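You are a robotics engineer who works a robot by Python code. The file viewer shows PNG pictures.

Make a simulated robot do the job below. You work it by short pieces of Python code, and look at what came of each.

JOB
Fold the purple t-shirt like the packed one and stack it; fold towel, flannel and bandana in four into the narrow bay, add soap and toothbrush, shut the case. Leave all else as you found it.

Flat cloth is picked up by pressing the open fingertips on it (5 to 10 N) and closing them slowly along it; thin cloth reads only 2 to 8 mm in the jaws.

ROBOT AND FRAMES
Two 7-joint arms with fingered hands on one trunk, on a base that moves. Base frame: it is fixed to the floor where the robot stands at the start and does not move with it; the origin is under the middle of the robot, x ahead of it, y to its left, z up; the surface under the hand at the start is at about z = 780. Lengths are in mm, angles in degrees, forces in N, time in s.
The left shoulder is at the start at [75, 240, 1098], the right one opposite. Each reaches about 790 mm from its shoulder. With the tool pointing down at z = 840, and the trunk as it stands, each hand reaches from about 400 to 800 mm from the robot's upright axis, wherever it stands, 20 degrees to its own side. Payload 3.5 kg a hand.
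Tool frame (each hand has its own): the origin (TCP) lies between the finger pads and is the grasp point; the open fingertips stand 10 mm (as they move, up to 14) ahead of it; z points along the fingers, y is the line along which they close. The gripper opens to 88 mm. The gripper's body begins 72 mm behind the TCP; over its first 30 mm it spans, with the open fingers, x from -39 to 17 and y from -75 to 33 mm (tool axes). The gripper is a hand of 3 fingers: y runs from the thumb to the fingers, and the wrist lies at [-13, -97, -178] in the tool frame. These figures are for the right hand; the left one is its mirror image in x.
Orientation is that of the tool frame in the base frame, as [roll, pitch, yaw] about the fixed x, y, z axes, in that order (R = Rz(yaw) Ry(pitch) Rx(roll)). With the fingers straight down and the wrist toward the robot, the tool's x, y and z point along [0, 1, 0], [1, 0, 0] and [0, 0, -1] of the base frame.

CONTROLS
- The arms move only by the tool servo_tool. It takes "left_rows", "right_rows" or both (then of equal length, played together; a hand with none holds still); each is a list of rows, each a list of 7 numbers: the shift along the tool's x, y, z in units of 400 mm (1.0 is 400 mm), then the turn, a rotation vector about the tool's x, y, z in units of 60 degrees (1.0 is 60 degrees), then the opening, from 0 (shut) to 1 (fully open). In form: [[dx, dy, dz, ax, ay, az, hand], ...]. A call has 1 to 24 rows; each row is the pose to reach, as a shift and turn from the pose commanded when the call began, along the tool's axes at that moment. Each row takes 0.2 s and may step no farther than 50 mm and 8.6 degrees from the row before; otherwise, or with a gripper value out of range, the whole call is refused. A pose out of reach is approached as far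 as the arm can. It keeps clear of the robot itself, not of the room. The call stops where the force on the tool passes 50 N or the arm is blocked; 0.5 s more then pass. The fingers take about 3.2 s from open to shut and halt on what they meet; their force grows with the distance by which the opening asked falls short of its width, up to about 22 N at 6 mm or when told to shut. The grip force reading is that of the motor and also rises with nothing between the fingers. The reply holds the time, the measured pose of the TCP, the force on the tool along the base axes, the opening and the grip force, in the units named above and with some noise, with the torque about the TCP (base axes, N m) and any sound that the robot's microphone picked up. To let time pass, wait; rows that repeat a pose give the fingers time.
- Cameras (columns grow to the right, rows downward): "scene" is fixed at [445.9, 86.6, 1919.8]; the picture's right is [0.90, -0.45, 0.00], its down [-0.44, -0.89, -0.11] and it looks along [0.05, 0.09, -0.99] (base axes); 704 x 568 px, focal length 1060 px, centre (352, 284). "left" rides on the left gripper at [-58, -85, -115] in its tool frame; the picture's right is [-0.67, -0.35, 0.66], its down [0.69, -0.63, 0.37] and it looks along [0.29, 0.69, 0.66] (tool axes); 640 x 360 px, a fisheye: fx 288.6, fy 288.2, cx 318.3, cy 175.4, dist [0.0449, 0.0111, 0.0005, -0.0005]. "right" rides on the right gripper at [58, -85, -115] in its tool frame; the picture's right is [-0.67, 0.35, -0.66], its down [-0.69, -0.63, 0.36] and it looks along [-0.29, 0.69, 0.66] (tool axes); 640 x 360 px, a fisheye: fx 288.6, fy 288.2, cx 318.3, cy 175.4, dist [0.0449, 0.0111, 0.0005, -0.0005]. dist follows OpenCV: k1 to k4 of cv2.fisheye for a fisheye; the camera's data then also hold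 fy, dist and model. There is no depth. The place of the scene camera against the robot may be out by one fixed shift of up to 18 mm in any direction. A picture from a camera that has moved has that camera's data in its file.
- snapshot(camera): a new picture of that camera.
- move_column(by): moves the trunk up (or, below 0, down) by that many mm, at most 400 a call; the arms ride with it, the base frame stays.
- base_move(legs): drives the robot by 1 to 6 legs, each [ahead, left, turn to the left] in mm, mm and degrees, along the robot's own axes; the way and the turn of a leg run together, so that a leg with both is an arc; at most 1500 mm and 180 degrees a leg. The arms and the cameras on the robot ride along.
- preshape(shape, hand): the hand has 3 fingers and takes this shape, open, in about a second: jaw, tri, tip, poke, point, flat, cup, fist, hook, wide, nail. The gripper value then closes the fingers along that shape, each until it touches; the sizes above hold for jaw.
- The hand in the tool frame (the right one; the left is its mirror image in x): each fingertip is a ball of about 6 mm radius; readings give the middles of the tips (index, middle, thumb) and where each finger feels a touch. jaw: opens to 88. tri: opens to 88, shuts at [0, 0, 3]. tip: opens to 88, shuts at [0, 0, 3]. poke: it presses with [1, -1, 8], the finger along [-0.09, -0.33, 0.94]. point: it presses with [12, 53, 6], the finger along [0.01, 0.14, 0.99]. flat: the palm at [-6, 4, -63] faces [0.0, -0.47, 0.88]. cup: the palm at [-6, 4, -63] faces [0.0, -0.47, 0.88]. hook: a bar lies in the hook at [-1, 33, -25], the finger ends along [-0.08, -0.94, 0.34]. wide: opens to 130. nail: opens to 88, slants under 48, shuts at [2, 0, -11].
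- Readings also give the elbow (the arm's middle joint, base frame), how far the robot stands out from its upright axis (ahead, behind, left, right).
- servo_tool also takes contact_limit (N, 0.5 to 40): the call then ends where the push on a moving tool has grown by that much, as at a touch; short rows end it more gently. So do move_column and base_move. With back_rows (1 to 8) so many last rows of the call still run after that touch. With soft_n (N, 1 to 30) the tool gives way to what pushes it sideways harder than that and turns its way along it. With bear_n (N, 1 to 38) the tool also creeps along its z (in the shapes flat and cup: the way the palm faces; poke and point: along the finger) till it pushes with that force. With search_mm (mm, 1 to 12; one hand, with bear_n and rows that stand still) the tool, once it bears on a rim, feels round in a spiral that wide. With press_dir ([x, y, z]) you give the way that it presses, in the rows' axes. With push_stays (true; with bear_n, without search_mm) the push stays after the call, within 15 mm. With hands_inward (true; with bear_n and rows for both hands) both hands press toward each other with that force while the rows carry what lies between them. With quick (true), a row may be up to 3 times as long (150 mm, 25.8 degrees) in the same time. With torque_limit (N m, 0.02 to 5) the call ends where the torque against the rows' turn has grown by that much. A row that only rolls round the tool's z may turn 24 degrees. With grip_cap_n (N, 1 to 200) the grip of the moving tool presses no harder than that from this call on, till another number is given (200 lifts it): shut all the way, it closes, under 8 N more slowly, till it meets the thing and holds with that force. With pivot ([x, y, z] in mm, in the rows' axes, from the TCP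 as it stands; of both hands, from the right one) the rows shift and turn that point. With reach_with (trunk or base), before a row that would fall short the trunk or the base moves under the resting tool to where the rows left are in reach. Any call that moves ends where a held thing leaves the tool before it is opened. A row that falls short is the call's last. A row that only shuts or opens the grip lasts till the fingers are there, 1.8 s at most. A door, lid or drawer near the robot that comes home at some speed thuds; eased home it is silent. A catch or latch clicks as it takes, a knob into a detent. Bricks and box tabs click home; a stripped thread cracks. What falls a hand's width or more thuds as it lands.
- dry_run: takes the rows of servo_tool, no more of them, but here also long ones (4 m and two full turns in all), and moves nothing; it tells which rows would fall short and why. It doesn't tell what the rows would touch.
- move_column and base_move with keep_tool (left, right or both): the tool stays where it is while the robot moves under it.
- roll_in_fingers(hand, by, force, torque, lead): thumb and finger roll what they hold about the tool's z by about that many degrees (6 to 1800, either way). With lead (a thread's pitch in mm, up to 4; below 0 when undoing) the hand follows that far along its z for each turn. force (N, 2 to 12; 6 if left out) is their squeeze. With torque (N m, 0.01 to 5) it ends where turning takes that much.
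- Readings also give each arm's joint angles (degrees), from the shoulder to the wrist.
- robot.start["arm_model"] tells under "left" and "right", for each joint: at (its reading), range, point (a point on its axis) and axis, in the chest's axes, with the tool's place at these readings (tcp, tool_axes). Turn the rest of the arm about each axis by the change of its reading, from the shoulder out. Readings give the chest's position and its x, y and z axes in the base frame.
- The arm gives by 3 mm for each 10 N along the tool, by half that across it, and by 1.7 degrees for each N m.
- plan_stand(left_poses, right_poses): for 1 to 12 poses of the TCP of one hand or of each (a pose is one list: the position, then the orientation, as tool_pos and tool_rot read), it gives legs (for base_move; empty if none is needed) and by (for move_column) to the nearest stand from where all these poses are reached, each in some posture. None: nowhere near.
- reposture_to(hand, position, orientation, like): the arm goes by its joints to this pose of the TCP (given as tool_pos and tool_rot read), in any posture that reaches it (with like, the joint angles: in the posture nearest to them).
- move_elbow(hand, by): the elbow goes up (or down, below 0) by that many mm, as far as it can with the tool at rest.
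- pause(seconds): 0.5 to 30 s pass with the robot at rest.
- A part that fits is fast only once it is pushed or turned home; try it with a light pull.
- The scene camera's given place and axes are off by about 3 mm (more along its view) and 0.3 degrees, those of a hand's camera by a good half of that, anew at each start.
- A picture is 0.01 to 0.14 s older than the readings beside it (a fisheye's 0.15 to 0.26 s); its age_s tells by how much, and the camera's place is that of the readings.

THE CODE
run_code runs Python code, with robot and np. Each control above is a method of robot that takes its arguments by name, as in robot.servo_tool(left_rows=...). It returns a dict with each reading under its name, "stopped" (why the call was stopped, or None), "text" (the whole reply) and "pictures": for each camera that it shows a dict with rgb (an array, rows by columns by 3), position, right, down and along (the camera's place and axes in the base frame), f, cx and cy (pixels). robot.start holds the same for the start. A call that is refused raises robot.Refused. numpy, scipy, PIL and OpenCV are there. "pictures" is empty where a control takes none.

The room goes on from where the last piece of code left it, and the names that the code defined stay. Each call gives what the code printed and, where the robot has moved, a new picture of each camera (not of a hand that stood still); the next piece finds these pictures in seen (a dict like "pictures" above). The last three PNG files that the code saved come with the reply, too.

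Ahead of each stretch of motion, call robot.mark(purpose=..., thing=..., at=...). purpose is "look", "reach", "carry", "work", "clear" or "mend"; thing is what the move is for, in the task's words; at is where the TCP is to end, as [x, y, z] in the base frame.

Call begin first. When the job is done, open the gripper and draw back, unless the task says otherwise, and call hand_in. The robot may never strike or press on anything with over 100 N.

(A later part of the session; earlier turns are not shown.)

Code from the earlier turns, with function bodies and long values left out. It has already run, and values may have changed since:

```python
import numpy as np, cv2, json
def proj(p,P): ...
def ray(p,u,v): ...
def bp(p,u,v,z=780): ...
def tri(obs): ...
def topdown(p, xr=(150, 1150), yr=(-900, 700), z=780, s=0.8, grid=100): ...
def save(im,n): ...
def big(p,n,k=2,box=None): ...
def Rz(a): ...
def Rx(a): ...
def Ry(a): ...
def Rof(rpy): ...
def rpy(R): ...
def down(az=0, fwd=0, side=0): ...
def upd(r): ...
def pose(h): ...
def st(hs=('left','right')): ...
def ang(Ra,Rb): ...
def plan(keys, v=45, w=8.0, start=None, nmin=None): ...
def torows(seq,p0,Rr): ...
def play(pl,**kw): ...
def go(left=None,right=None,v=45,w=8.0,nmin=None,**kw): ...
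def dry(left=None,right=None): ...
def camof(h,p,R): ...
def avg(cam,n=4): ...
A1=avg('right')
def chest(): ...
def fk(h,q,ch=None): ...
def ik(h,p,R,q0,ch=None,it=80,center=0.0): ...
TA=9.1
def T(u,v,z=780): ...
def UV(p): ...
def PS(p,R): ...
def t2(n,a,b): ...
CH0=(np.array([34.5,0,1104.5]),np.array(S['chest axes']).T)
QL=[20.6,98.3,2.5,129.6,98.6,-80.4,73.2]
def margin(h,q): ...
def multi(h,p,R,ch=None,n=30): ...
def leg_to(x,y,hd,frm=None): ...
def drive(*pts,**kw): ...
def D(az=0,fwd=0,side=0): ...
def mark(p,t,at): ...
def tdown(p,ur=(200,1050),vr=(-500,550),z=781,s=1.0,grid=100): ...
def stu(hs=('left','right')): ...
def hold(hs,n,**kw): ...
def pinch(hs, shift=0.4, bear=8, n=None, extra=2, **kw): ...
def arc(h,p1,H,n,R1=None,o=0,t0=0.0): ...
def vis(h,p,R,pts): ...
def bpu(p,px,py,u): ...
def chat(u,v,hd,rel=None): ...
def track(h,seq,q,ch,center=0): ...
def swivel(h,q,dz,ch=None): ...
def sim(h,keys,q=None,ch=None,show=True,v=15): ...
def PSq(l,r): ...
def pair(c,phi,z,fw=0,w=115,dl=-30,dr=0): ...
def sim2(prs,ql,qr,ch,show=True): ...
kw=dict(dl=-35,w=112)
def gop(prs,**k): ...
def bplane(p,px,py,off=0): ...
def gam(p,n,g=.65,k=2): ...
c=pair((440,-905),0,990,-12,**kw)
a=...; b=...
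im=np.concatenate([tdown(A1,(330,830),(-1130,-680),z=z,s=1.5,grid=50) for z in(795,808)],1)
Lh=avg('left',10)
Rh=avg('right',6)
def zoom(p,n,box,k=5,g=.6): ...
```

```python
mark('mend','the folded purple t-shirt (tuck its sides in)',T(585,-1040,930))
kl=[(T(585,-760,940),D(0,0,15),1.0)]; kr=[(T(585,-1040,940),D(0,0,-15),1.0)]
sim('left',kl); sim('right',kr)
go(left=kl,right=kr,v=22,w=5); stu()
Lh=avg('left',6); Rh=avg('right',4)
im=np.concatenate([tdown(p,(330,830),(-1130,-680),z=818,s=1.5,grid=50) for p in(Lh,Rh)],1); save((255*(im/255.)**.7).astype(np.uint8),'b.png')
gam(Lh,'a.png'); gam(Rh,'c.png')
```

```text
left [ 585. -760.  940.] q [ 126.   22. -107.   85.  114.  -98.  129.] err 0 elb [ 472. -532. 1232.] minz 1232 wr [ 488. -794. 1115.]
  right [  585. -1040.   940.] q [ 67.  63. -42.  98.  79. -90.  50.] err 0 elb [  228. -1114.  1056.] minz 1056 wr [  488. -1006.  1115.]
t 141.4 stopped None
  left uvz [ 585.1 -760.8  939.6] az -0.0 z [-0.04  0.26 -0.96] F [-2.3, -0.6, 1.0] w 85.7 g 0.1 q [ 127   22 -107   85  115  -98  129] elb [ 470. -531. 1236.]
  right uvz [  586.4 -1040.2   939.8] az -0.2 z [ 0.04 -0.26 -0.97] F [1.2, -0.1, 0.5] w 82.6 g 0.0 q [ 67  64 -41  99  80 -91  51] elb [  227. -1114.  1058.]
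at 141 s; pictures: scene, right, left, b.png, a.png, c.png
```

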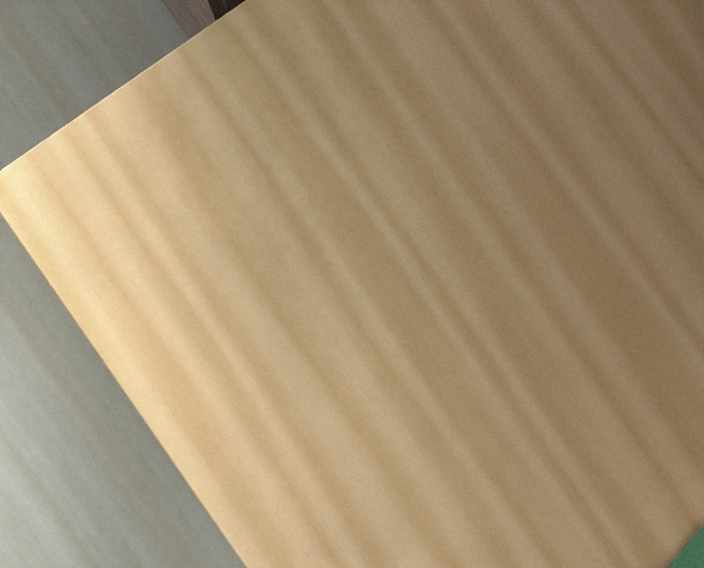

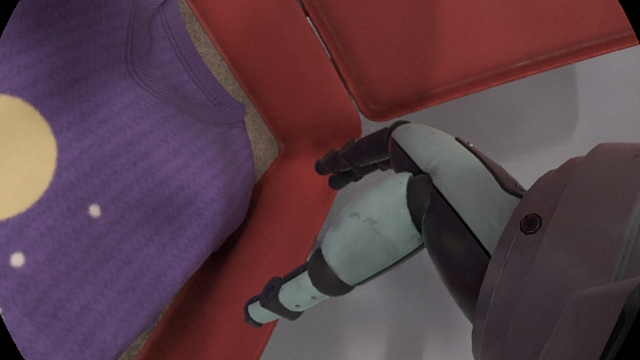

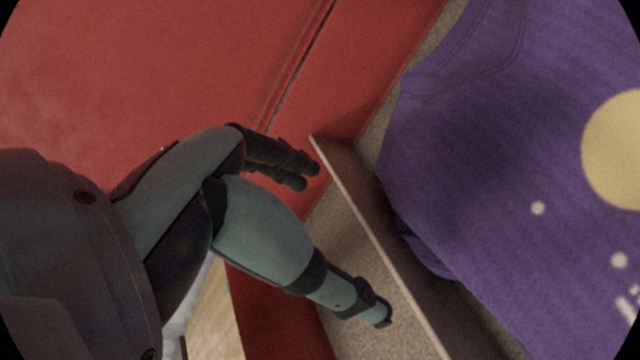

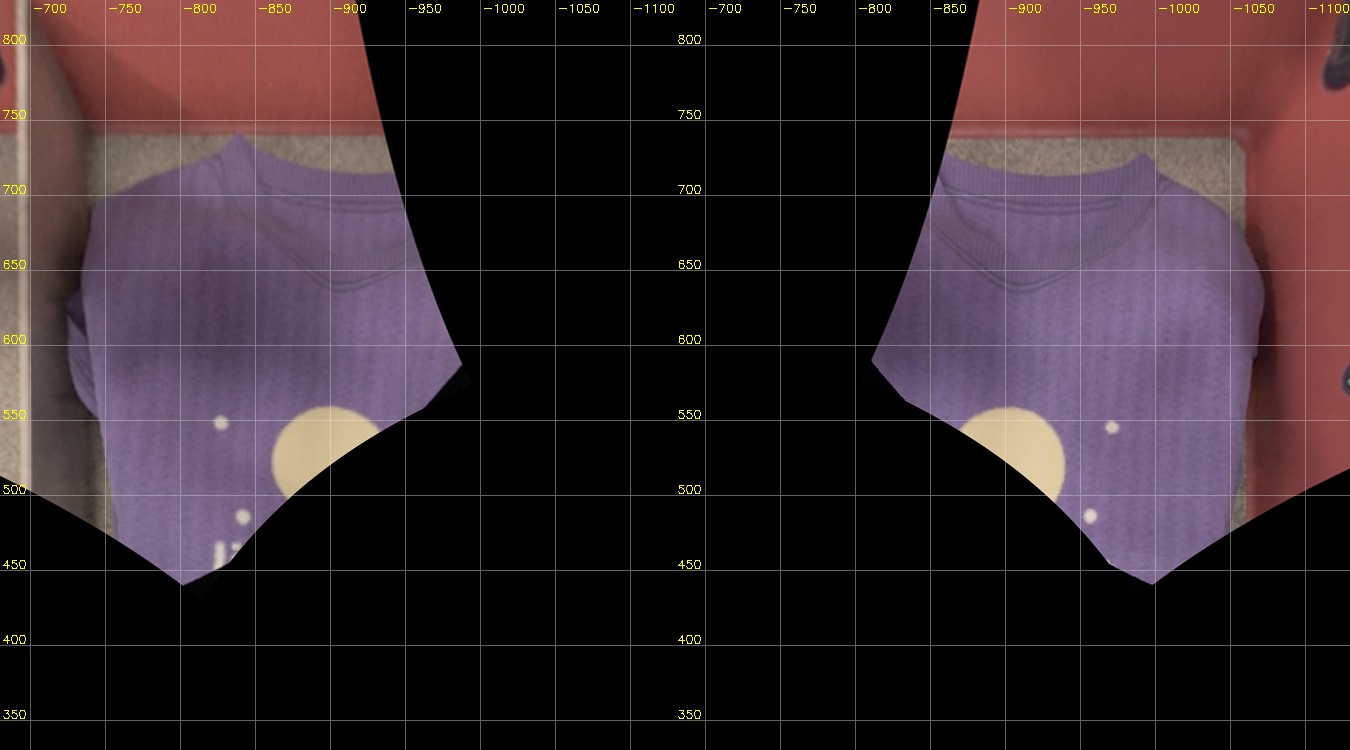

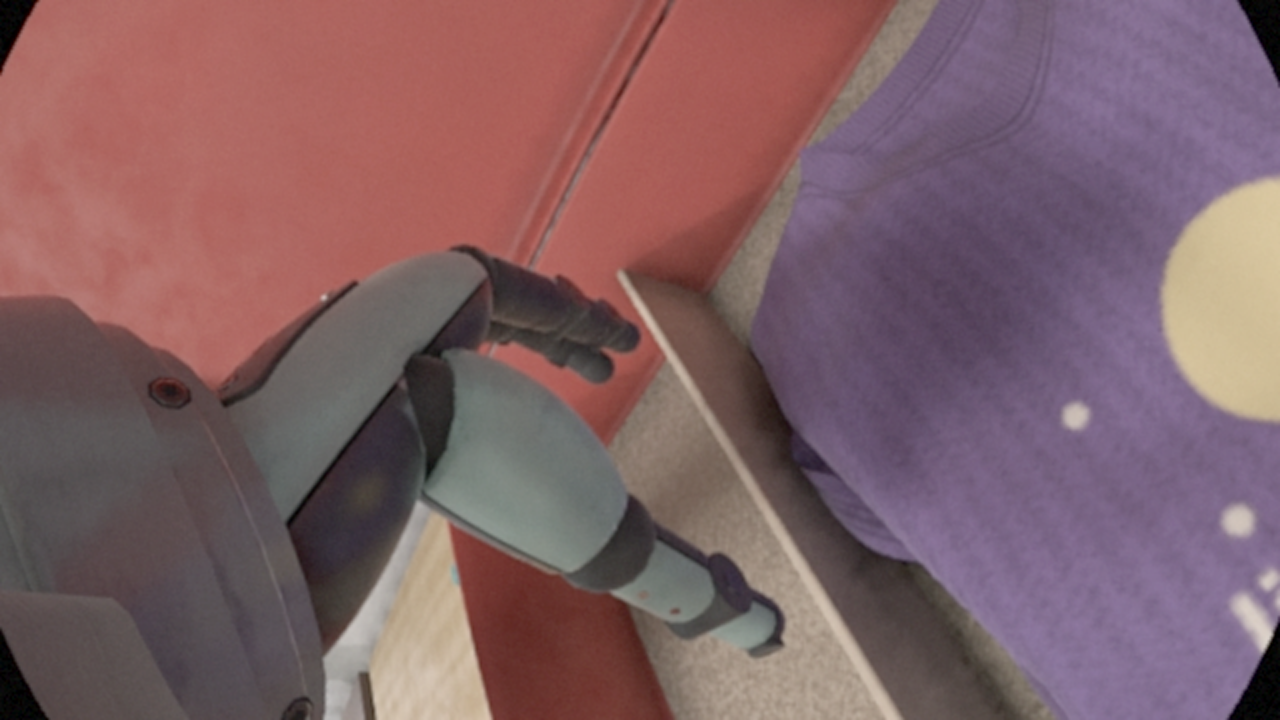

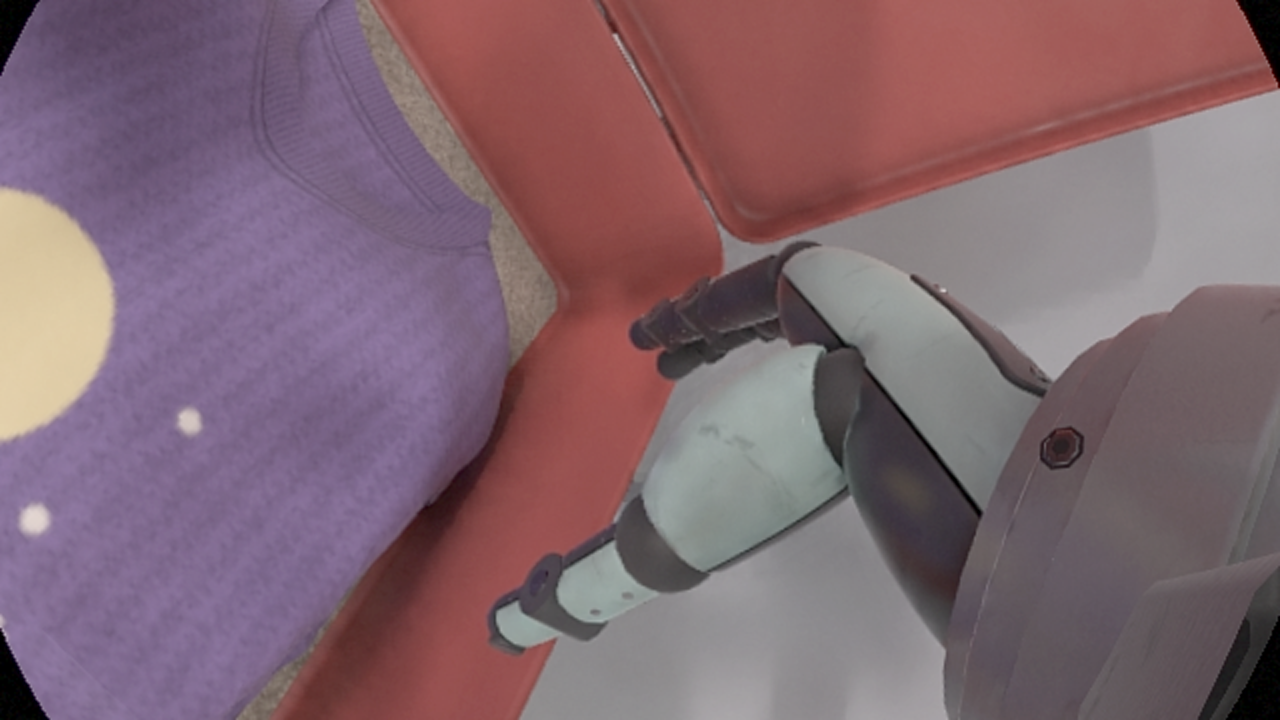

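```python
for z in(783,788):
    print(z,'right floor edge',[UV(bp(Rh,a/2,b/2,z)) for a,b in[(556,305),(520,355),(290,700)]],'divider foot',[UV(bp(Lh,a/2,b/2,z)) for a,b in[(708,293),(745,340),(990,660)]])
for z in(847,853): print(z,'divider top',[UV(bp(Lh,a/2,b/2,z)) for a,b in[(622,272),(750,500),(895,715)]])
def tips(h,p,R,w):
    s=1 if h=='right' else -1; y=w/2+6
    return [tuple(int(round(a)) for a in UV(p+R@np.array(t))) for t in([5*s,y,3],[-9*s,y,3.5],[0,-y,2.5])],'body',UV(p+R@np.array([-39*s,-75,-72])).round(),'cam',UV(p+R@np.array([58*s,-85,-115])).round()
RR=D(7,0,-24); RL=D(-7,0,24)
print(tips('right',T(635,-1062,812),RR,53)); print(tips('left',T(630,-738,810),RL,53))
print(tips('right',T(635,-1034,823),RR,53)); print(tips('left',T(630,-783,823),RL,53))
sim('right',[(T(635,-1062,900),RR),(T(635,-1062,812),RR),(T(635,-1034,823),RR)]); sim('left',[(T(630,-738,900),RL),(T(630,-738,810),RL),(T(630,-783,823),RL)])
```

```text
783 right floor edge [array([  766.1, -1076.3,   783. ]), array([  715.2, -1077.5,   783. ]), array([  490.5, -1082.2,   783. ])] divider foot [array([ 779.7, -724.2,  783. ]), array([ 727. , -724.7,  783. ]), array([ 503.2, -730.8,  783. ])]
788 right floor edge [array([  760.9, -1073.9,   788. ]), array([  710.9, -1075.1,   788. ]), array([  490.8, -1079.7,   788. ])] divider foot [array([ 774.1, -726.7,  788. ]), array([ 722.6, -727.1,  788. ]), array([ 503.1, -733.1,  788. ])]
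847 divider top [array([ 787.4, -717.2,  847. ]), array([ 611.3, -711.6,  847. ]), array([ 504.6, -718.7,  847. ])]
853 divider top [array([ 778.2, -721.3,  853. ]), array([ 607.8, -715.9,  853. ]), array([ 504.4, -722.9,  853. ])]
([(667, -1055, 807), (668, -1068, 812), (603, -1067, 810)], 'body', array([  561., -1077.,   894.]), 'cam', array([ 538., -973.,  894.]))
([(662, -745, 805), (663, -732, 810), (598, -733, 808)], 'body', array([ 556., -723.,  892.]), 'cam', array([ 534., -827.,  892.]))
([(667, -1027, 818), (668, -1040, 824), (603, -1039, 821)], 'body', array([  561., -1049.,   905.]), 'cam', array([ 538., -945.,  904.]))
([(662, -790, 818), (663, -777, 824), (598, -778, 821)], 'body', array([ 556., -768.,  905.]), 'cam', array([ 534., -872.,  904.]))
  right [  635. -1062.   900.] q [ 68.  55. -44.  85.  67. -80.  33.] err 0 elb [  258. -1093.  1032.] minz 1032 wr [  531. -1013.  1068.]
  right [  635. -1062.   812.] q [ 61.  51. -47.  80.  56. -69.  32.] err 0 elb [  252. -1082.   991.] minz 991 wr [  531. -1014.   980.]
  right [  635. -1034.   823.] q [ 62.  50. -47.  84.  56. -74.  37.] err 0 elb [  259. -1077.   991.] minz 991 wr [ 531. -986.  991.]
  left [ 630. -738.  900.] q [ 120.   21. -109.   79.  106.  -97.  116.] err 0 elb [ 488. -532. 1195.] minz 1195 wr [ 526. -786. 1068.]
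  left [ 630. -738.  810.] q [ 110.   15. -113.   73.   97.  -91.  118.] err 0 elb [ 491. -548. 1134.] minz 1134 wr [ 526. -786.  978.]
  left [ 630. -783.  823.] q [ 110.    7. -110.   59.  101.  -93.  112.] err 0 elb [ 470. -581. 1120.] minz 1120 wr [ 526. -832.  991.]
at 141 s; pictures: none, as the robot has not moved
```

```python
mark('mend','the folded purple t-shirt (tuck its sides in)',T(635,-1034,823))
go(left=[(T(628,-742,890),RL,.6),(T(628,-741,845),RL,.6)],right=[(T(632,-1060,890),RR,.6),(T(632,-1062,845),RR,.6)],v=[16,14],nmin=[5,3]); stu()
r=go(left=[(T(628,-741,810),RL,.6),(T(628,-763,812),RL,.6),(T(628,-784,823),RL,.6)],right=[(T(632,-1063,812),RR,.6),(T(632,-1048,814),RR,.6),(T(632,-1032,823),RR,.6)],v=7,contact_limit=14); stu()
Lh=avg('left',4); Rh=avg('right',3); gam(Lh,'a.png'); gam(Rh,'c.png')
```

```text
t 143.8 stopped None
  left uvz [ 628.  -741.1  845.1] az -6.9 z [-0.01  0.4  -0.91] F [-0.7, -1.1, 1.4] w 52.7 g 0.0 q [ 115   17 -111   76  101  -94  119] elb [ 489. -541. 1162.]
  right uvz [  631.3 -1062.2   844.7] az 7.2 z [ 0.11 -0.39 -0.91] F [1.2, 0.9, 1.4] w 53.7 g 0.1 q [ 62  54 -46  85  60 -74  33] elb [  247. -1089.  1008.]
STOPPED: stopped in row 11 (left hand): the force on the tool changed by as much as was asked; the commanded pose now lies on the row's line, as far along as the tool got
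t 146.9 stopped stopped in row 11 (left hand): the force on the tool changed by as much as was asked; the commanded pose now lies on the row's line, as far along as the tool got
  left uvz [ 628.4 -757.4  813.5] az -6.6 z [-0.02  0.41 -0.91] F [-2.0, 6.7, 7.5] w 53.7 g 0.1 q [ 110   11 -111   67   99  -93  116] elb [ 480. -561. 1126.]
  right uvz [  632.3 -1049.4   819.1] az 6.9 z [ 0.12 -0.39 -0.91] F [0.4, -2.0, 11.4] w 53.4 g 0.0 q [ 60  51 -46  84  55 -71  35] elb [  249. -1080.   991.]
at 147 s; pictures: scene, right, left, a.png, c.png
```

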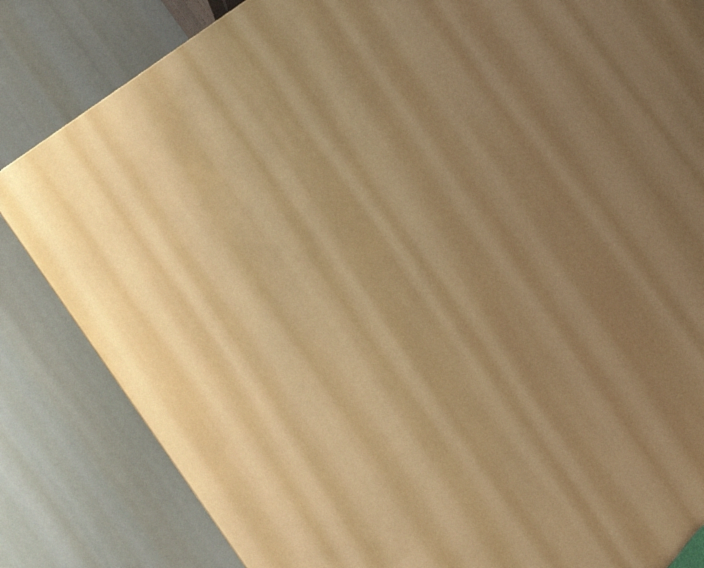

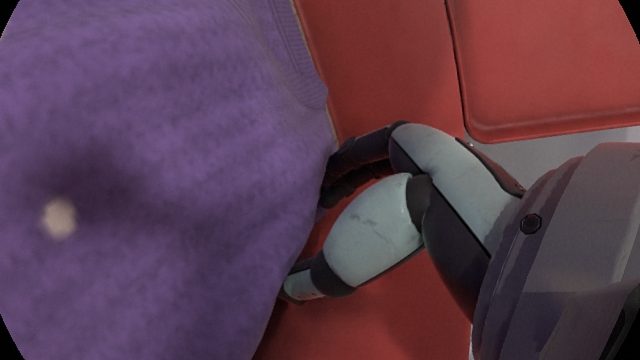

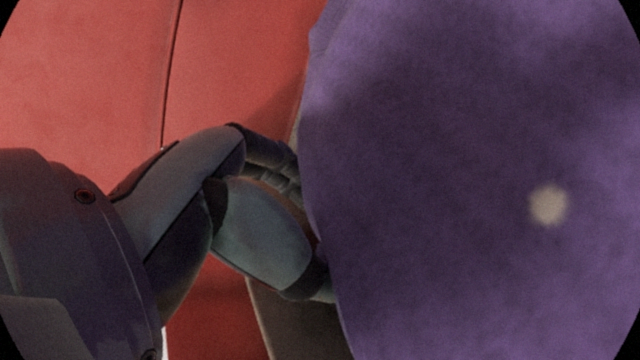

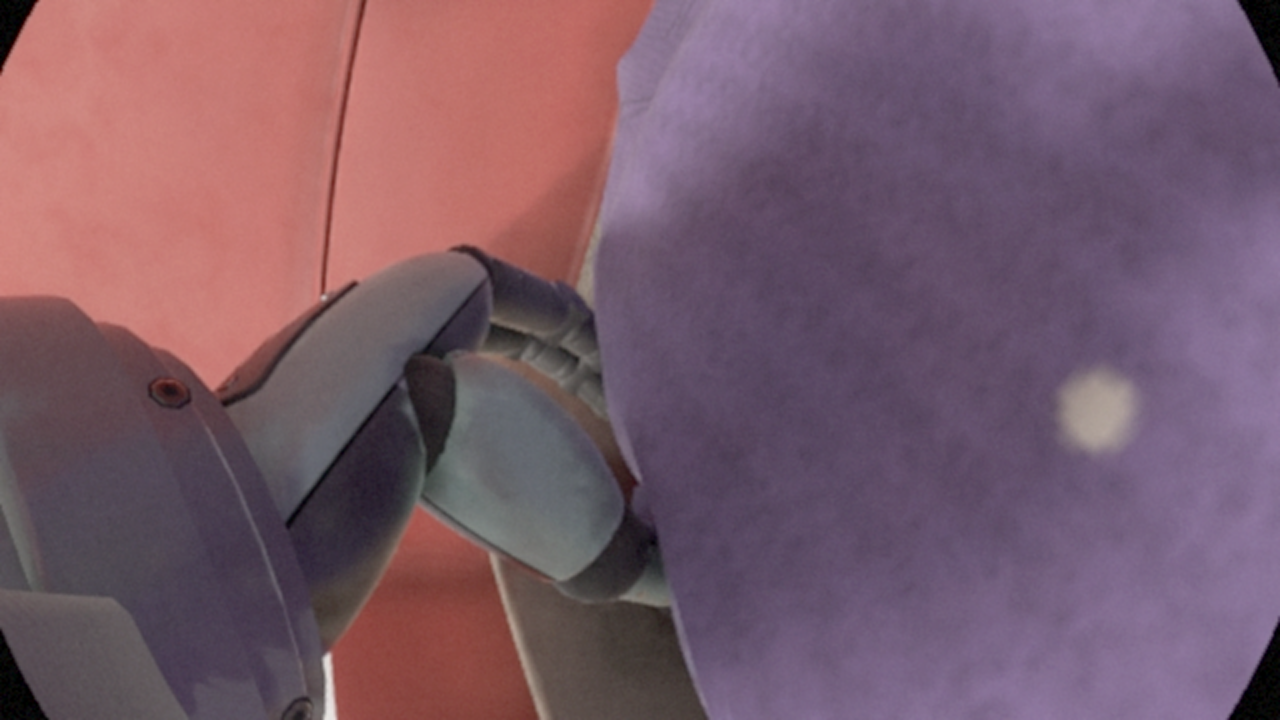

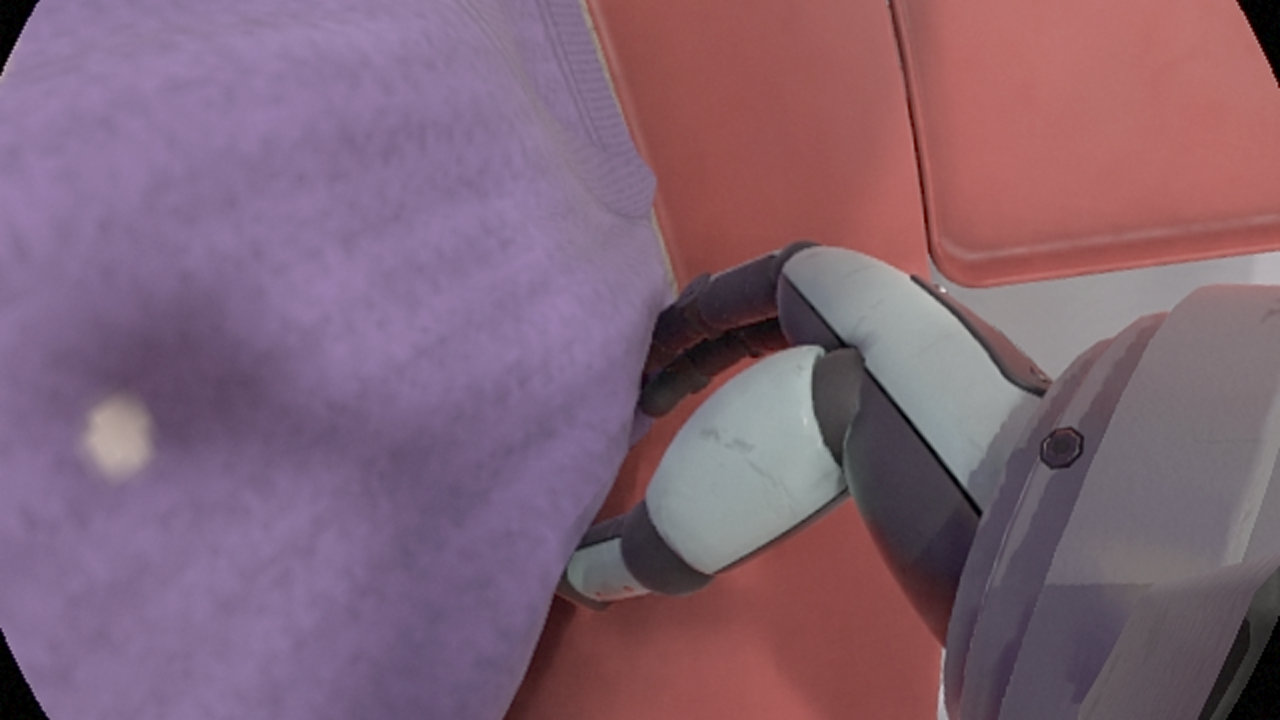

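```python
r=go(left=[(T(628,-763,822),RL,.6),(T(628,-772,827),RL,.6),(T(628,-794,829),RL,.6)],right=[(T(632,-1044,826),RR,.6),(T(632,-1036,828),RR,.6),(T(632,-1018,829),RR,.6)],v=7,contact_limit=14); stu()
mark('clear','the folded purple t-shirt',T(590,-1035,950))
go(left=[(T(628,-760,838),RL,.6),(T(620,-755,880),RL,.6),(T(585,-760,950),D(0,0,15),.6)],right=[(T(632,-1050,838),RR,.6),(T(622,-1048,880),RR,.6),(T(585,-1040,950),D(0,0,-15),.6)],v=[12,18,30]); stu()
Lh=avg('left',6); Rh=avg('right',4)
im=np.concatenate([tdown(p,(330,830),(-1130,-680),z=818,s=1.5,grid=50) for p in(Lh,Rh)],1); save((255*(im/255.)**.7).astype(np.uint8),'b.png')
gam(Lh,'a.png'); gam(Rh,'c.png')
```

```text
SHORT {'left': 4.59353220431659, 'right': 6.014976440370288} time: 149.1
left_tool_pos: [745.5, -687.4, 825.3]
left_tool_rot: [-179.5, -24.0, 91.4]
left_wrist_force: [-1.5, 1.0, 1.3]
left_wrist_torque: [-0.16, -0.61, -0.3]
left_gripper_width: 34.7
left_gripper_force: 1.6
left_shape: jaw
left_fingertips: [[-4.7, 24.3, 3.3], [8.8, 23.2, 3.5], [0.1, -21.6, 2.3]]
left_joint angles: [109.5, 4.7, -108.1, 56.0, 101.4, -94.6, 110.1]
left_elbow: [550.0, -506.0, 1116
t 149.1 stopped None
  left uvz [ 627.4 -796.7  825.3] az -7.5 z [-0.02  0.41 -0.91] F [-1.5, 1.0, 1.3] w 34.7 g 1.6 q [ 110    5 -108   56  101  -95  110] elb [ 463. -587. 1116.]
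  right uvz [  632.5 -1019.9   823.3] az 7.1 z [ 0.1  -0.4  -0.91] F [1.1, 0.1, 2.6] w 34.7 g 2.2 q [ 62  49 -47  87  56 -78  40] elb [  259. -1072.   990.]
t 151.8 stopped None
  left uvz [ 584.9 -759.2  950.3] az 0.0 z [-0.04  0.25 -0.97] F [-1.5, 0.3, 0.9] w 50.7 g 0.1 q [ 127   23 -105   86  115 -100  130] elb [ 474. -524. 1237.]
  right uvz [  584.6 -1039.7   949.8] az 0.1 z [ 0.04 -0.25 -0.97] F [1.4, 0.3, 1.5] w 53.0 g 0.1 q [ 67  63 -38  99  81 -93  51] elb [  228. -1113.  1056.]
at 152 s; pictures: scene, right, left, b.png, a.png, c.png
```

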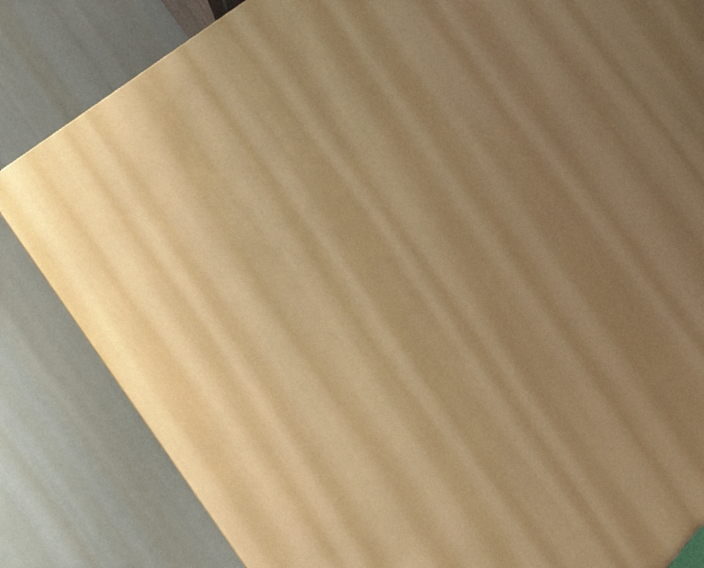

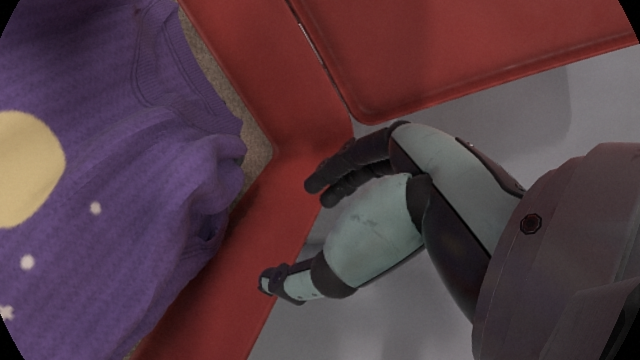

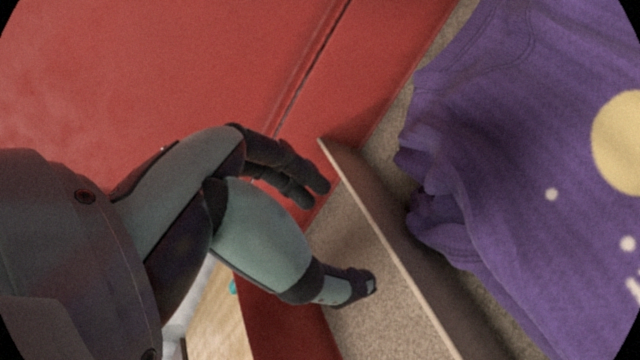

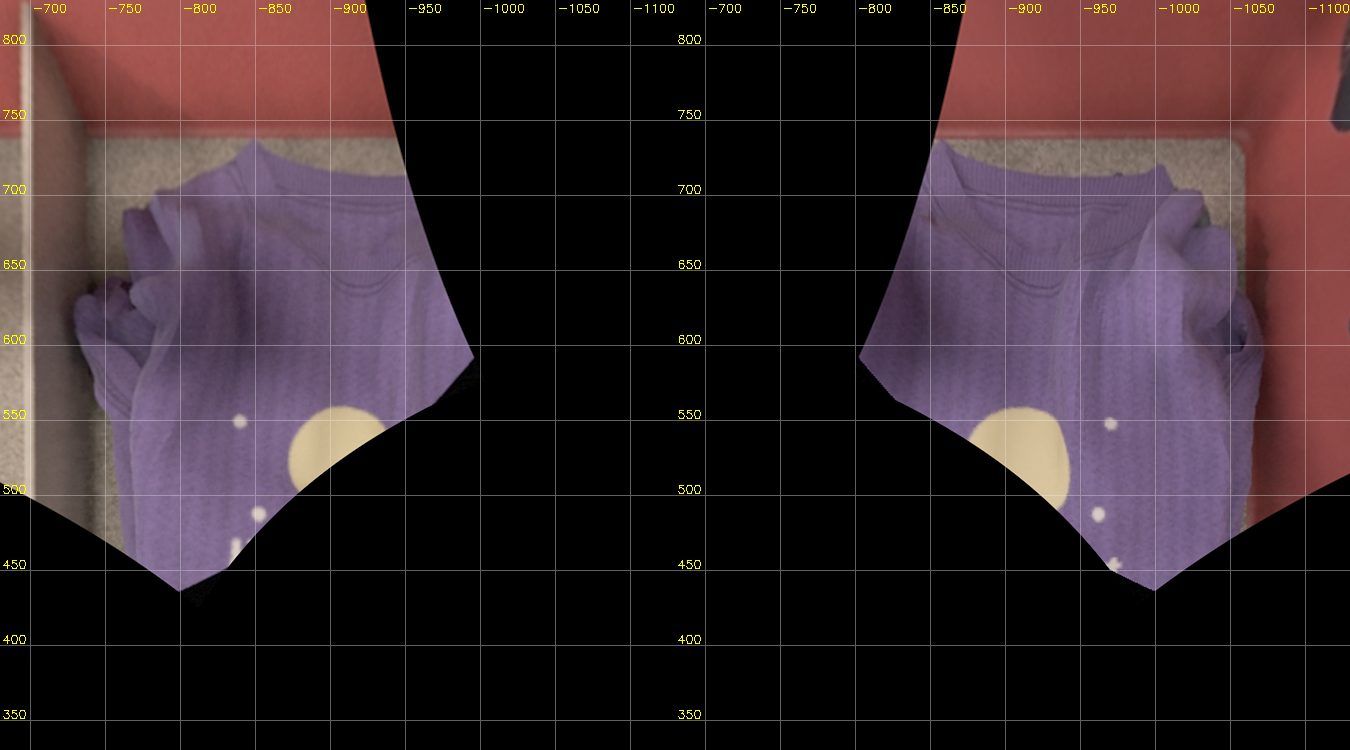

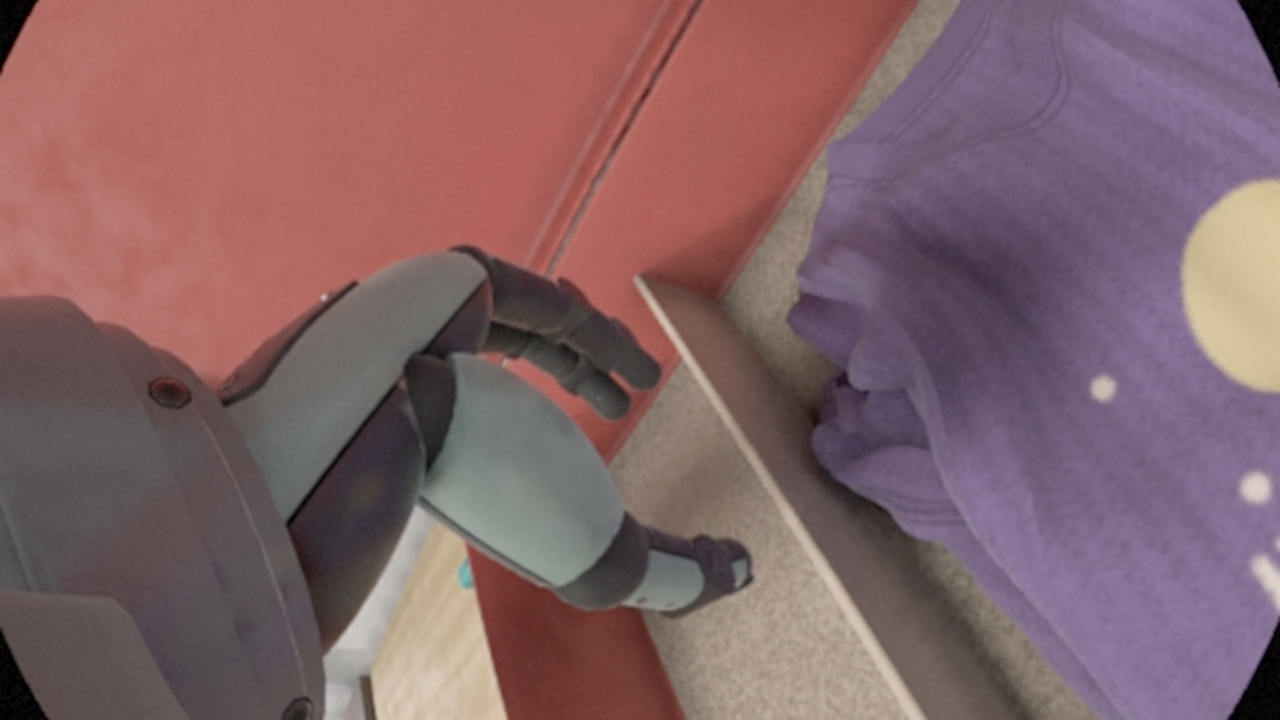

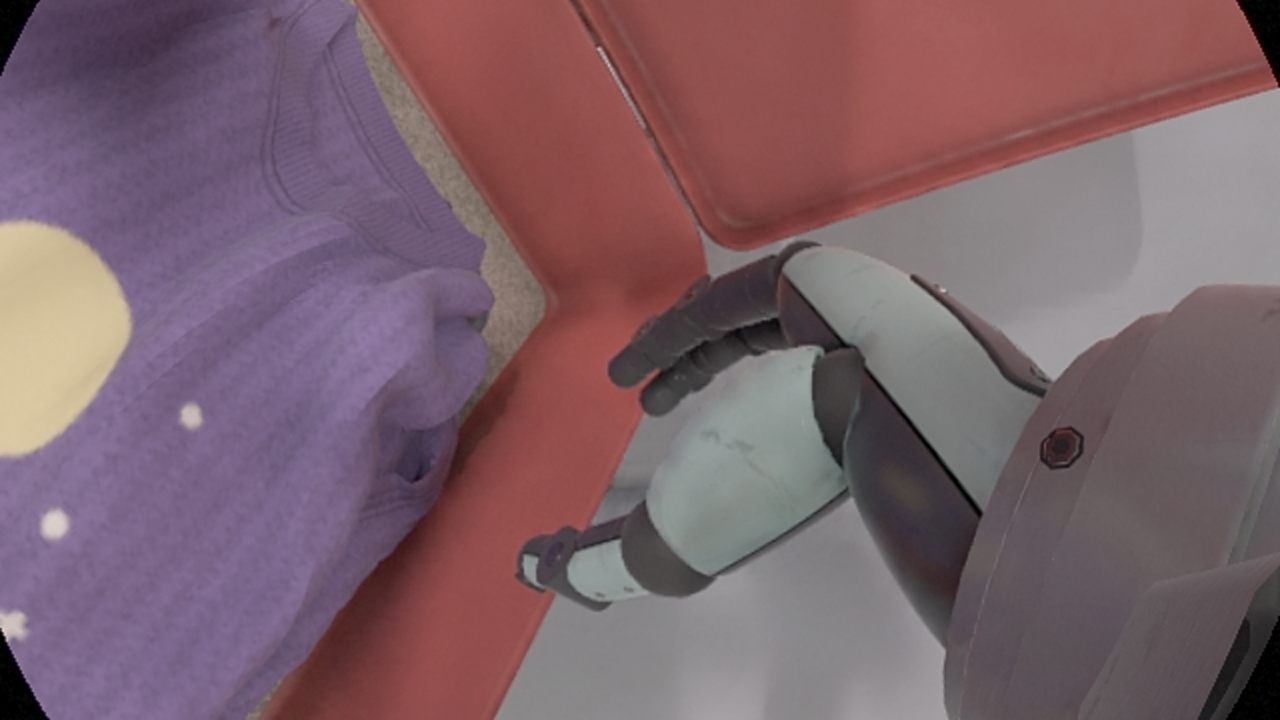

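```python
def sym(u,v,z,w,az=0,fw=0,sd=0):
    # two hands side by side along v; az>0 turns both inward; fw tips both about the v axis
    Tl=Rz(TA)@Ry(-fw)@Rz(-TA)
    return (T(u,v+w,z),Tl@D(-az,0,sd)),(T(u,v-w,z),Tl@D(az,0,-sd))
print('pick in bay')
ql,qr=sim2([sym(440,-905,900,105,45,-10),sym(425,-905,826,105,45,-10),sym(560,-905,1050,105,30,10),sym(560,-850,1285,105,20,30)],None,None,None)
print('edge grasp')
for bu in(-250,-320):
    ch=chat(bu,100,0,CH0)
    sim2([sym(300,100,900,115,0,20),sym(180,100,830,115,0,70),sym(245,100,785,115,0,85),sym(330,100,950,115,0,55),sym(330,100,1270,115,0,20)],QL,QL,ch)
```

```text
pick in bay
  left [ 440. -800.  900.] q [109.  32. -89. 113.  84. -72. 108.] err 0 elb [ 517. -468. 1168.] minz 1167 wr [ 412. -722. 1086.]
  left [ 425. -800.  826.] q [101.  27. -94. 112.  71. -71. 114.] err 0 elb [ 518. -483. 1114.] minz 1114 wr [ 397. -722. 1012.]
  left [ 560. -800. 1050.] q [126.  37. -88. 101.  94. -87. 108.] err 0 elb [ 488. -459. 1257.] minz 1124 wr [ 452. -740. 1212.]
  left [ 560. -745. 1285.] q [ 149.   46.  -86.   95.  107. -104.  107.] err 0 elb [ 415. -416. 1357.] minz 1266 wr [ 396. -700. 1396.]
  right [  440. -1010.   900.] q [ 45.  76. -26. 105. 128. -89.  -0.] err 0 elb [  133. -1145.  1047.] minz 1047 wr [  412. -1088.  1085.]
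  right [  425. -1010.   826.] q [ 35.  72. -26. 105. 118. -82.  -7.] err 0 elb [  114. -1139.  1010.] minz 1010 wr [  397. -1087.  1011.]
  right [  560. -1010.  1050.] q [ 67.  70. -25.  95. 114. -85.  13.] err 0 elb [  204. -1130.  1082.] minz 1014 wr [  453. -1069.  1212.]
  right [ 560. -955. 1285.] q [ 96.  69. -26.  94. 108. -90.  36.] err 0 elb [  237. -1106.  1180.] minz 1087 wr [  396. -1000.  1396.]
edge grasp
  left [300. 215. 900.] q [  57.   45.  -48.  122.   46. -107.  104.] err 0 elb [ 59. 492. 968.] minz 967 wr [ 148.  228. 1034.]
  left [180. 215. 830.] q [  34.   42.  -81.  118.  -44. -111.  137.] err 0 elb [-45. 503. 878.] minz 878 wr [-20. 228. 800.]
  left [245. 215. 785.] q [  37.   32.  -79.   86.  -55. -111.  159.] err 0 elb [-28. 454. 858.] minz 858 wr [ 59. 228. 704.]
  left [330. 215. 950.] q [ 57.  48. -61. 122.  -1. -95. 116.] err 0 elb [ 51. 504. 969.] minz 866 wr [129. 228. 973.]
  left [ 330.  215. 1270.] q [ 106.   44.  -31.   91.   98. -136.   99.] err 0 elb [ 121.  421. 1199.] minz 976 wr [ 178.  228. 1404.]
  right [300. -15. 900.] q [  57.   45.  -48.  122.   47. -107.  104.] err 0 elb [  60. -293.  967.] minz 967 wr [ 148.  -28. 1034.]
  right [180. -15. 830.] q [  35.   42.  -82.  118.  -43. -111.  137.] err 0 elb [ -42. -304.  877.] minz 877 wr [-20. -28. 800.]
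  right [245. -15. 785.] q [  37.   32.  -79.   86.  -55. -112.  158.] err 0 elb [ -26. -255.  858.] minz 858 wr [ 59. -28. 704.]
  right [330. -15. 950.] q [ 57.  48. -62. 122.  -0. -96. 116.] err 0 elb [  53. -305.  970.] minz 867 wr [129. -28. 973.]
  right [ 330.  -15. 1270.] q [ 106.   44.  -32.   91.   98. -136.   99.] err 0 elb [ 122. -222. 1200.] minz 977 wr [ 178.  -28. 1404.]
  left [300. 215. 900.] q [ 61.  41. -46. 106.  43. -93.  92.] err 0 elb [  7. 471. 975.] minz 975 wr [ 148.  227. 1034.]
  left [180. 215. 830.] q [ 34.  39. -70. 109. -47. -94. 133.] err 0 elb [-108.  491.  873.] minz 873 wr [-20. 228. 800.]
  left [245. 215. 785.] q [ 39.  26. -69.  73. -63. -98. 160.] err 0 elb [-82. 426. 855.] minz 855 wr [ 59. 228. 704.]
  left [330. 215. 950.] q [ 58.  43. -55. 106.  -5. -79. 108.] err 0 elb [ -7. 481. 961.] minz 863 wr [129. 228. 973.]
  left [ 330.  215. 1270.] q [ 108.   39.  -32.   73.   82. -119.   79.] err 0 elb [  59.  390. 1199.] minz 969 wr [ 178.  228. 1404.]
  right [300. -15. 900.] q [ 62.  41. -47. 106.  43. -94.  92.] err 0 elb [   8. -272.  975.] minz 975 wr [ 148.  -28. 1034.]
  right [180. -15. 830.] q [ 35.  39. -70. 109. -47. -95. 133.] err 0 elb [-106. -292.  873.] minz 873 wr [-20. -28. 800.]
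  right [245. -15. 785.] q [ 39.  26. -70.  73. -63. -98. 160.] err 0 elb [ -81. -228.  856.] minz 856 wr [ 59. -28. 704.]
  right [330. -15. 950.] q [ 58.  43. -55. 106.  -5. -79. 108.] err 0 elb [  -6. -282.  962.] minz 863 wr [129. -28. 973.]
  right [ 330.  -15. 1270.] q [ 108.   38.  -32.   73.   82. -119.   79.] err 0 elb [  59. -191. 1200.] minz 970 wr [ 178.  -28. 1404.]
at 152 s; pictures: none, as the robot has not moved
```

```python
ks=[sym(450,-905,930,112,55,-5),sym(402,-903,865,103,80,-10)]
sim2(ks+[sym(398,-903,826,103,80,-10),sym(520,-903,1000,103,75,0),sym(540,-800,1290,103,70,15)],None,None,None)
mark('mend','the purple t-shirt (take it out to refold)',T(400,-1006,865))
go(left=[k_[0]+(.45,) for k_ in ks],right=[k_[1]+(.45,) for k_ in ks],v=[35,22]); stu()
Lh=avg('left',4); Rh=avg('right',3)
im=np.concatenate([tdown(p,(330,600),(-1130,-680),z=826,s=1.5,grid=50) for p in(Lh,Rh)],1); save((255*(im/255.)**.7).astype(np.uint8),'b.png')
```

```text
left [ 450. -793.  930.] q [110.  37. -86. 116.  84. -69.  95.] err 0 elb [ 519. -445. 1178.] minz 1178 wr [ 420. -706. 1111.]
  left [ 402. -800.  865.] q [ 97.  34. -86. 114.  79. -52.  63.] err 0 elb [ 526. -440. 1107.] minz 1107 wr [ 429. -702. 1041.]
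  left [ 398. -800.  826.] q [ 92.  32. -88. 112.  72. -51.  64.] err 0 elb [ 524. -443. 1077.] minz 1077 wr [ 424. -702. 1002.]
  left [ 520. -800. 1000.] q [112.  43. -81. 101. 104. -60.  45.] err 0 elb [ 517. -416. 1197.] minz 1087 wr [ 507. -703. 1178.]
  left [ 540. -697. 1290.] q [139.  59. -73.  88. 135. -91.  38.] err 0 elb [ 443. -348. 1324.] minz 1206 wr [ 473. -601. 1456.]
  right [  450. -1017.   930.] q [ 48.  75. -24. 100. 135. -94. -11.] err 0 elb [  142. -1144.  1052.] minz 1052 wr [  420. -1104.  1111.]
  right [  402. -1006.   865.] q [  44.   71.  -28.   97.  146. -108.  -28.] err 0 elb [  144. -1138.  1021.] minz 1021 wr [  428. -1104.  1041.]
  right [  398. -1006.   826.] q [  40.   67.  -28.   96.  141. -106.  -32.] err 0 elb [  138. -1132.   999.] minz 999 wr [  424. -1104.  1002.]
  right [  520. -1006.  1000.] q [  72.   63.  -32.   78.  150. -116.  -20.] err 0 elb [  238. -1113.  1076.] minz 1003 wr [  507. -1103.  1178.]
  right [ 540. -903. 1290.] q [ 115.   56.  -38.   63.  154. -124.    2.] err 0 elb [  290. -1042.  1239.] minz 1083 wr [ 473. -998. 1456.]
t 154.7 stopped None
  left uvz [ 401.7 -800.2  864.8] az -80.3 z [-0.17 -0.03 -0.99] F [-0.6, -0.9, 1.9] w 39.8 g 0.0 q [ 98  34 -87 114  79 -52  64] elb [ 526. -440. 1112.]
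  right uvz [  401.9 -1005.8   864.8] az 80.2 z [-0.17 -0.03 -0.98] F [1.9, 0.5, 1.2] w 39.1 g 0.1 q [  44   72  -28   98  147 -107  -29] elb [  141. -1137.  1026.]
at 155 s; pictures: scene, right, left, b.png
```

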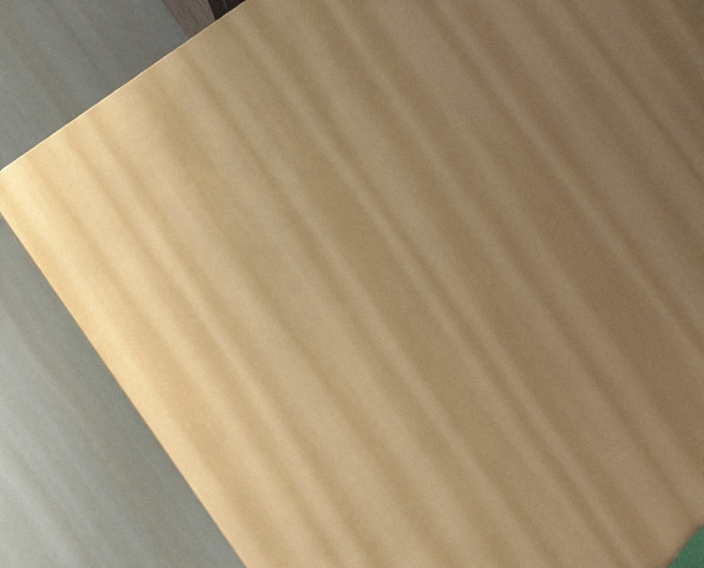

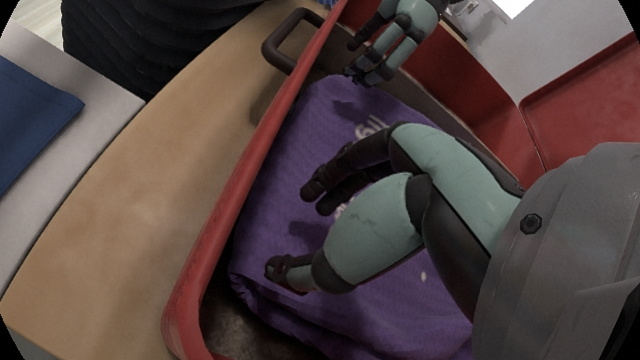

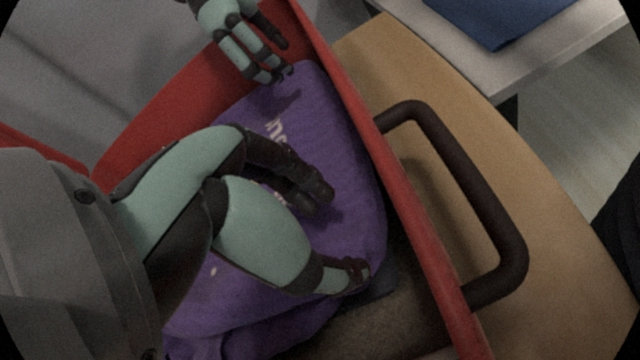

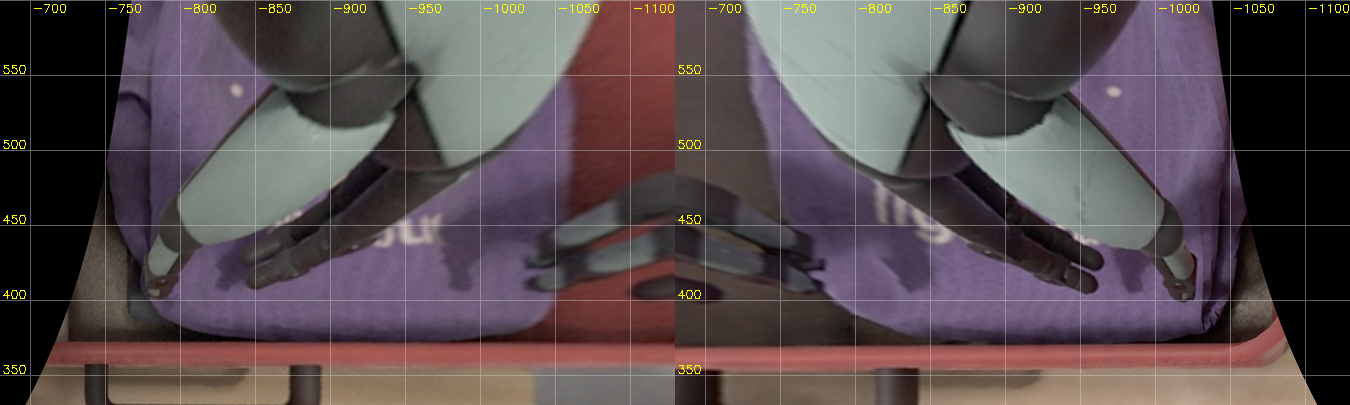

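```python
go(left=[(T(405,-817,838),None,None),(T(404,-818,825),None,None)],right=[(T(404,-1001,838),None,None),(T(403,-1001,825),None,None)],v=[15,7])
hold(['left','right'],6,bear_n=8); stu()
pinch(['left','right'],shift=0,bear=8); stu()
pl_,pr_=UV(pose('left')[0]),UV(pose('right')[0])
go(left=[(T(pl_[0]+35,pl_[1],885),None,0)],right=[(T(pr_[0]+35,pr_[1],885),None,0)],v=15); stu()
```

```text
t 157.9 stopped None
  left uvz [ 403.3 -817.6  820.4] az -80.2 z [-0.17 -0.03 -0.99] F [-1.5, -1.0, 7.2] w 39.4 g 0.1 q [ 93  29 -89 107  73 -49  63] elb [ 521. -457. 1075.]
  right uvz [  401.9 -1000.7   823.9] az 80.2 z [-0.17 -0.02 -0.99] F [0.9, 0.0, 6.8] w 39.4 g 0.1 q [  40   67  -29   96  141 -105  -32] elb [  141. -1130.  1001.]
t 161.7 stopped None
  left uvz [ 402.6 -818.4  818.3] az -80.2 z [-0.17 -0.03 -0.99] F [0.8, -4.9, 8.8] w 10.2 g 22.2 q [ 93  28 -89 107  72 -49  63] elb [ 520. -458. 1073.]
  right uvz [ 401.3 -999.4  821.8] az 80.2 z [-0.17 -0.02 -0.99] F [1.2, 2.3, 7.7] w 11.6 g 22.5 q [  40   67  -29   97  140 -104  -32] elb [  140. -1129.  1000.]
t 163.3 stopped None
  left uvz [ 437.6 -817.9  882.3] az -80.2 z [-0.17 -0.03 -0.99] F [-2.2, -3.5, 0.9] w 6.5 g 21.6 q [100  34 -86 106  89 -50  53] elb [ 525. -445. 1123.]
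  right uvz [  437.3 -1000.3   881.9] az 80.2 z [-0.17 -0.03 -0.98] F [2.3, 1.2, -0.2] w 8.5 g 21.9 q [  53   68  -33   92  148 -111  -26] elb [  177. -1128.  1030.]
at 163 s; pictures: scene, right, left
```

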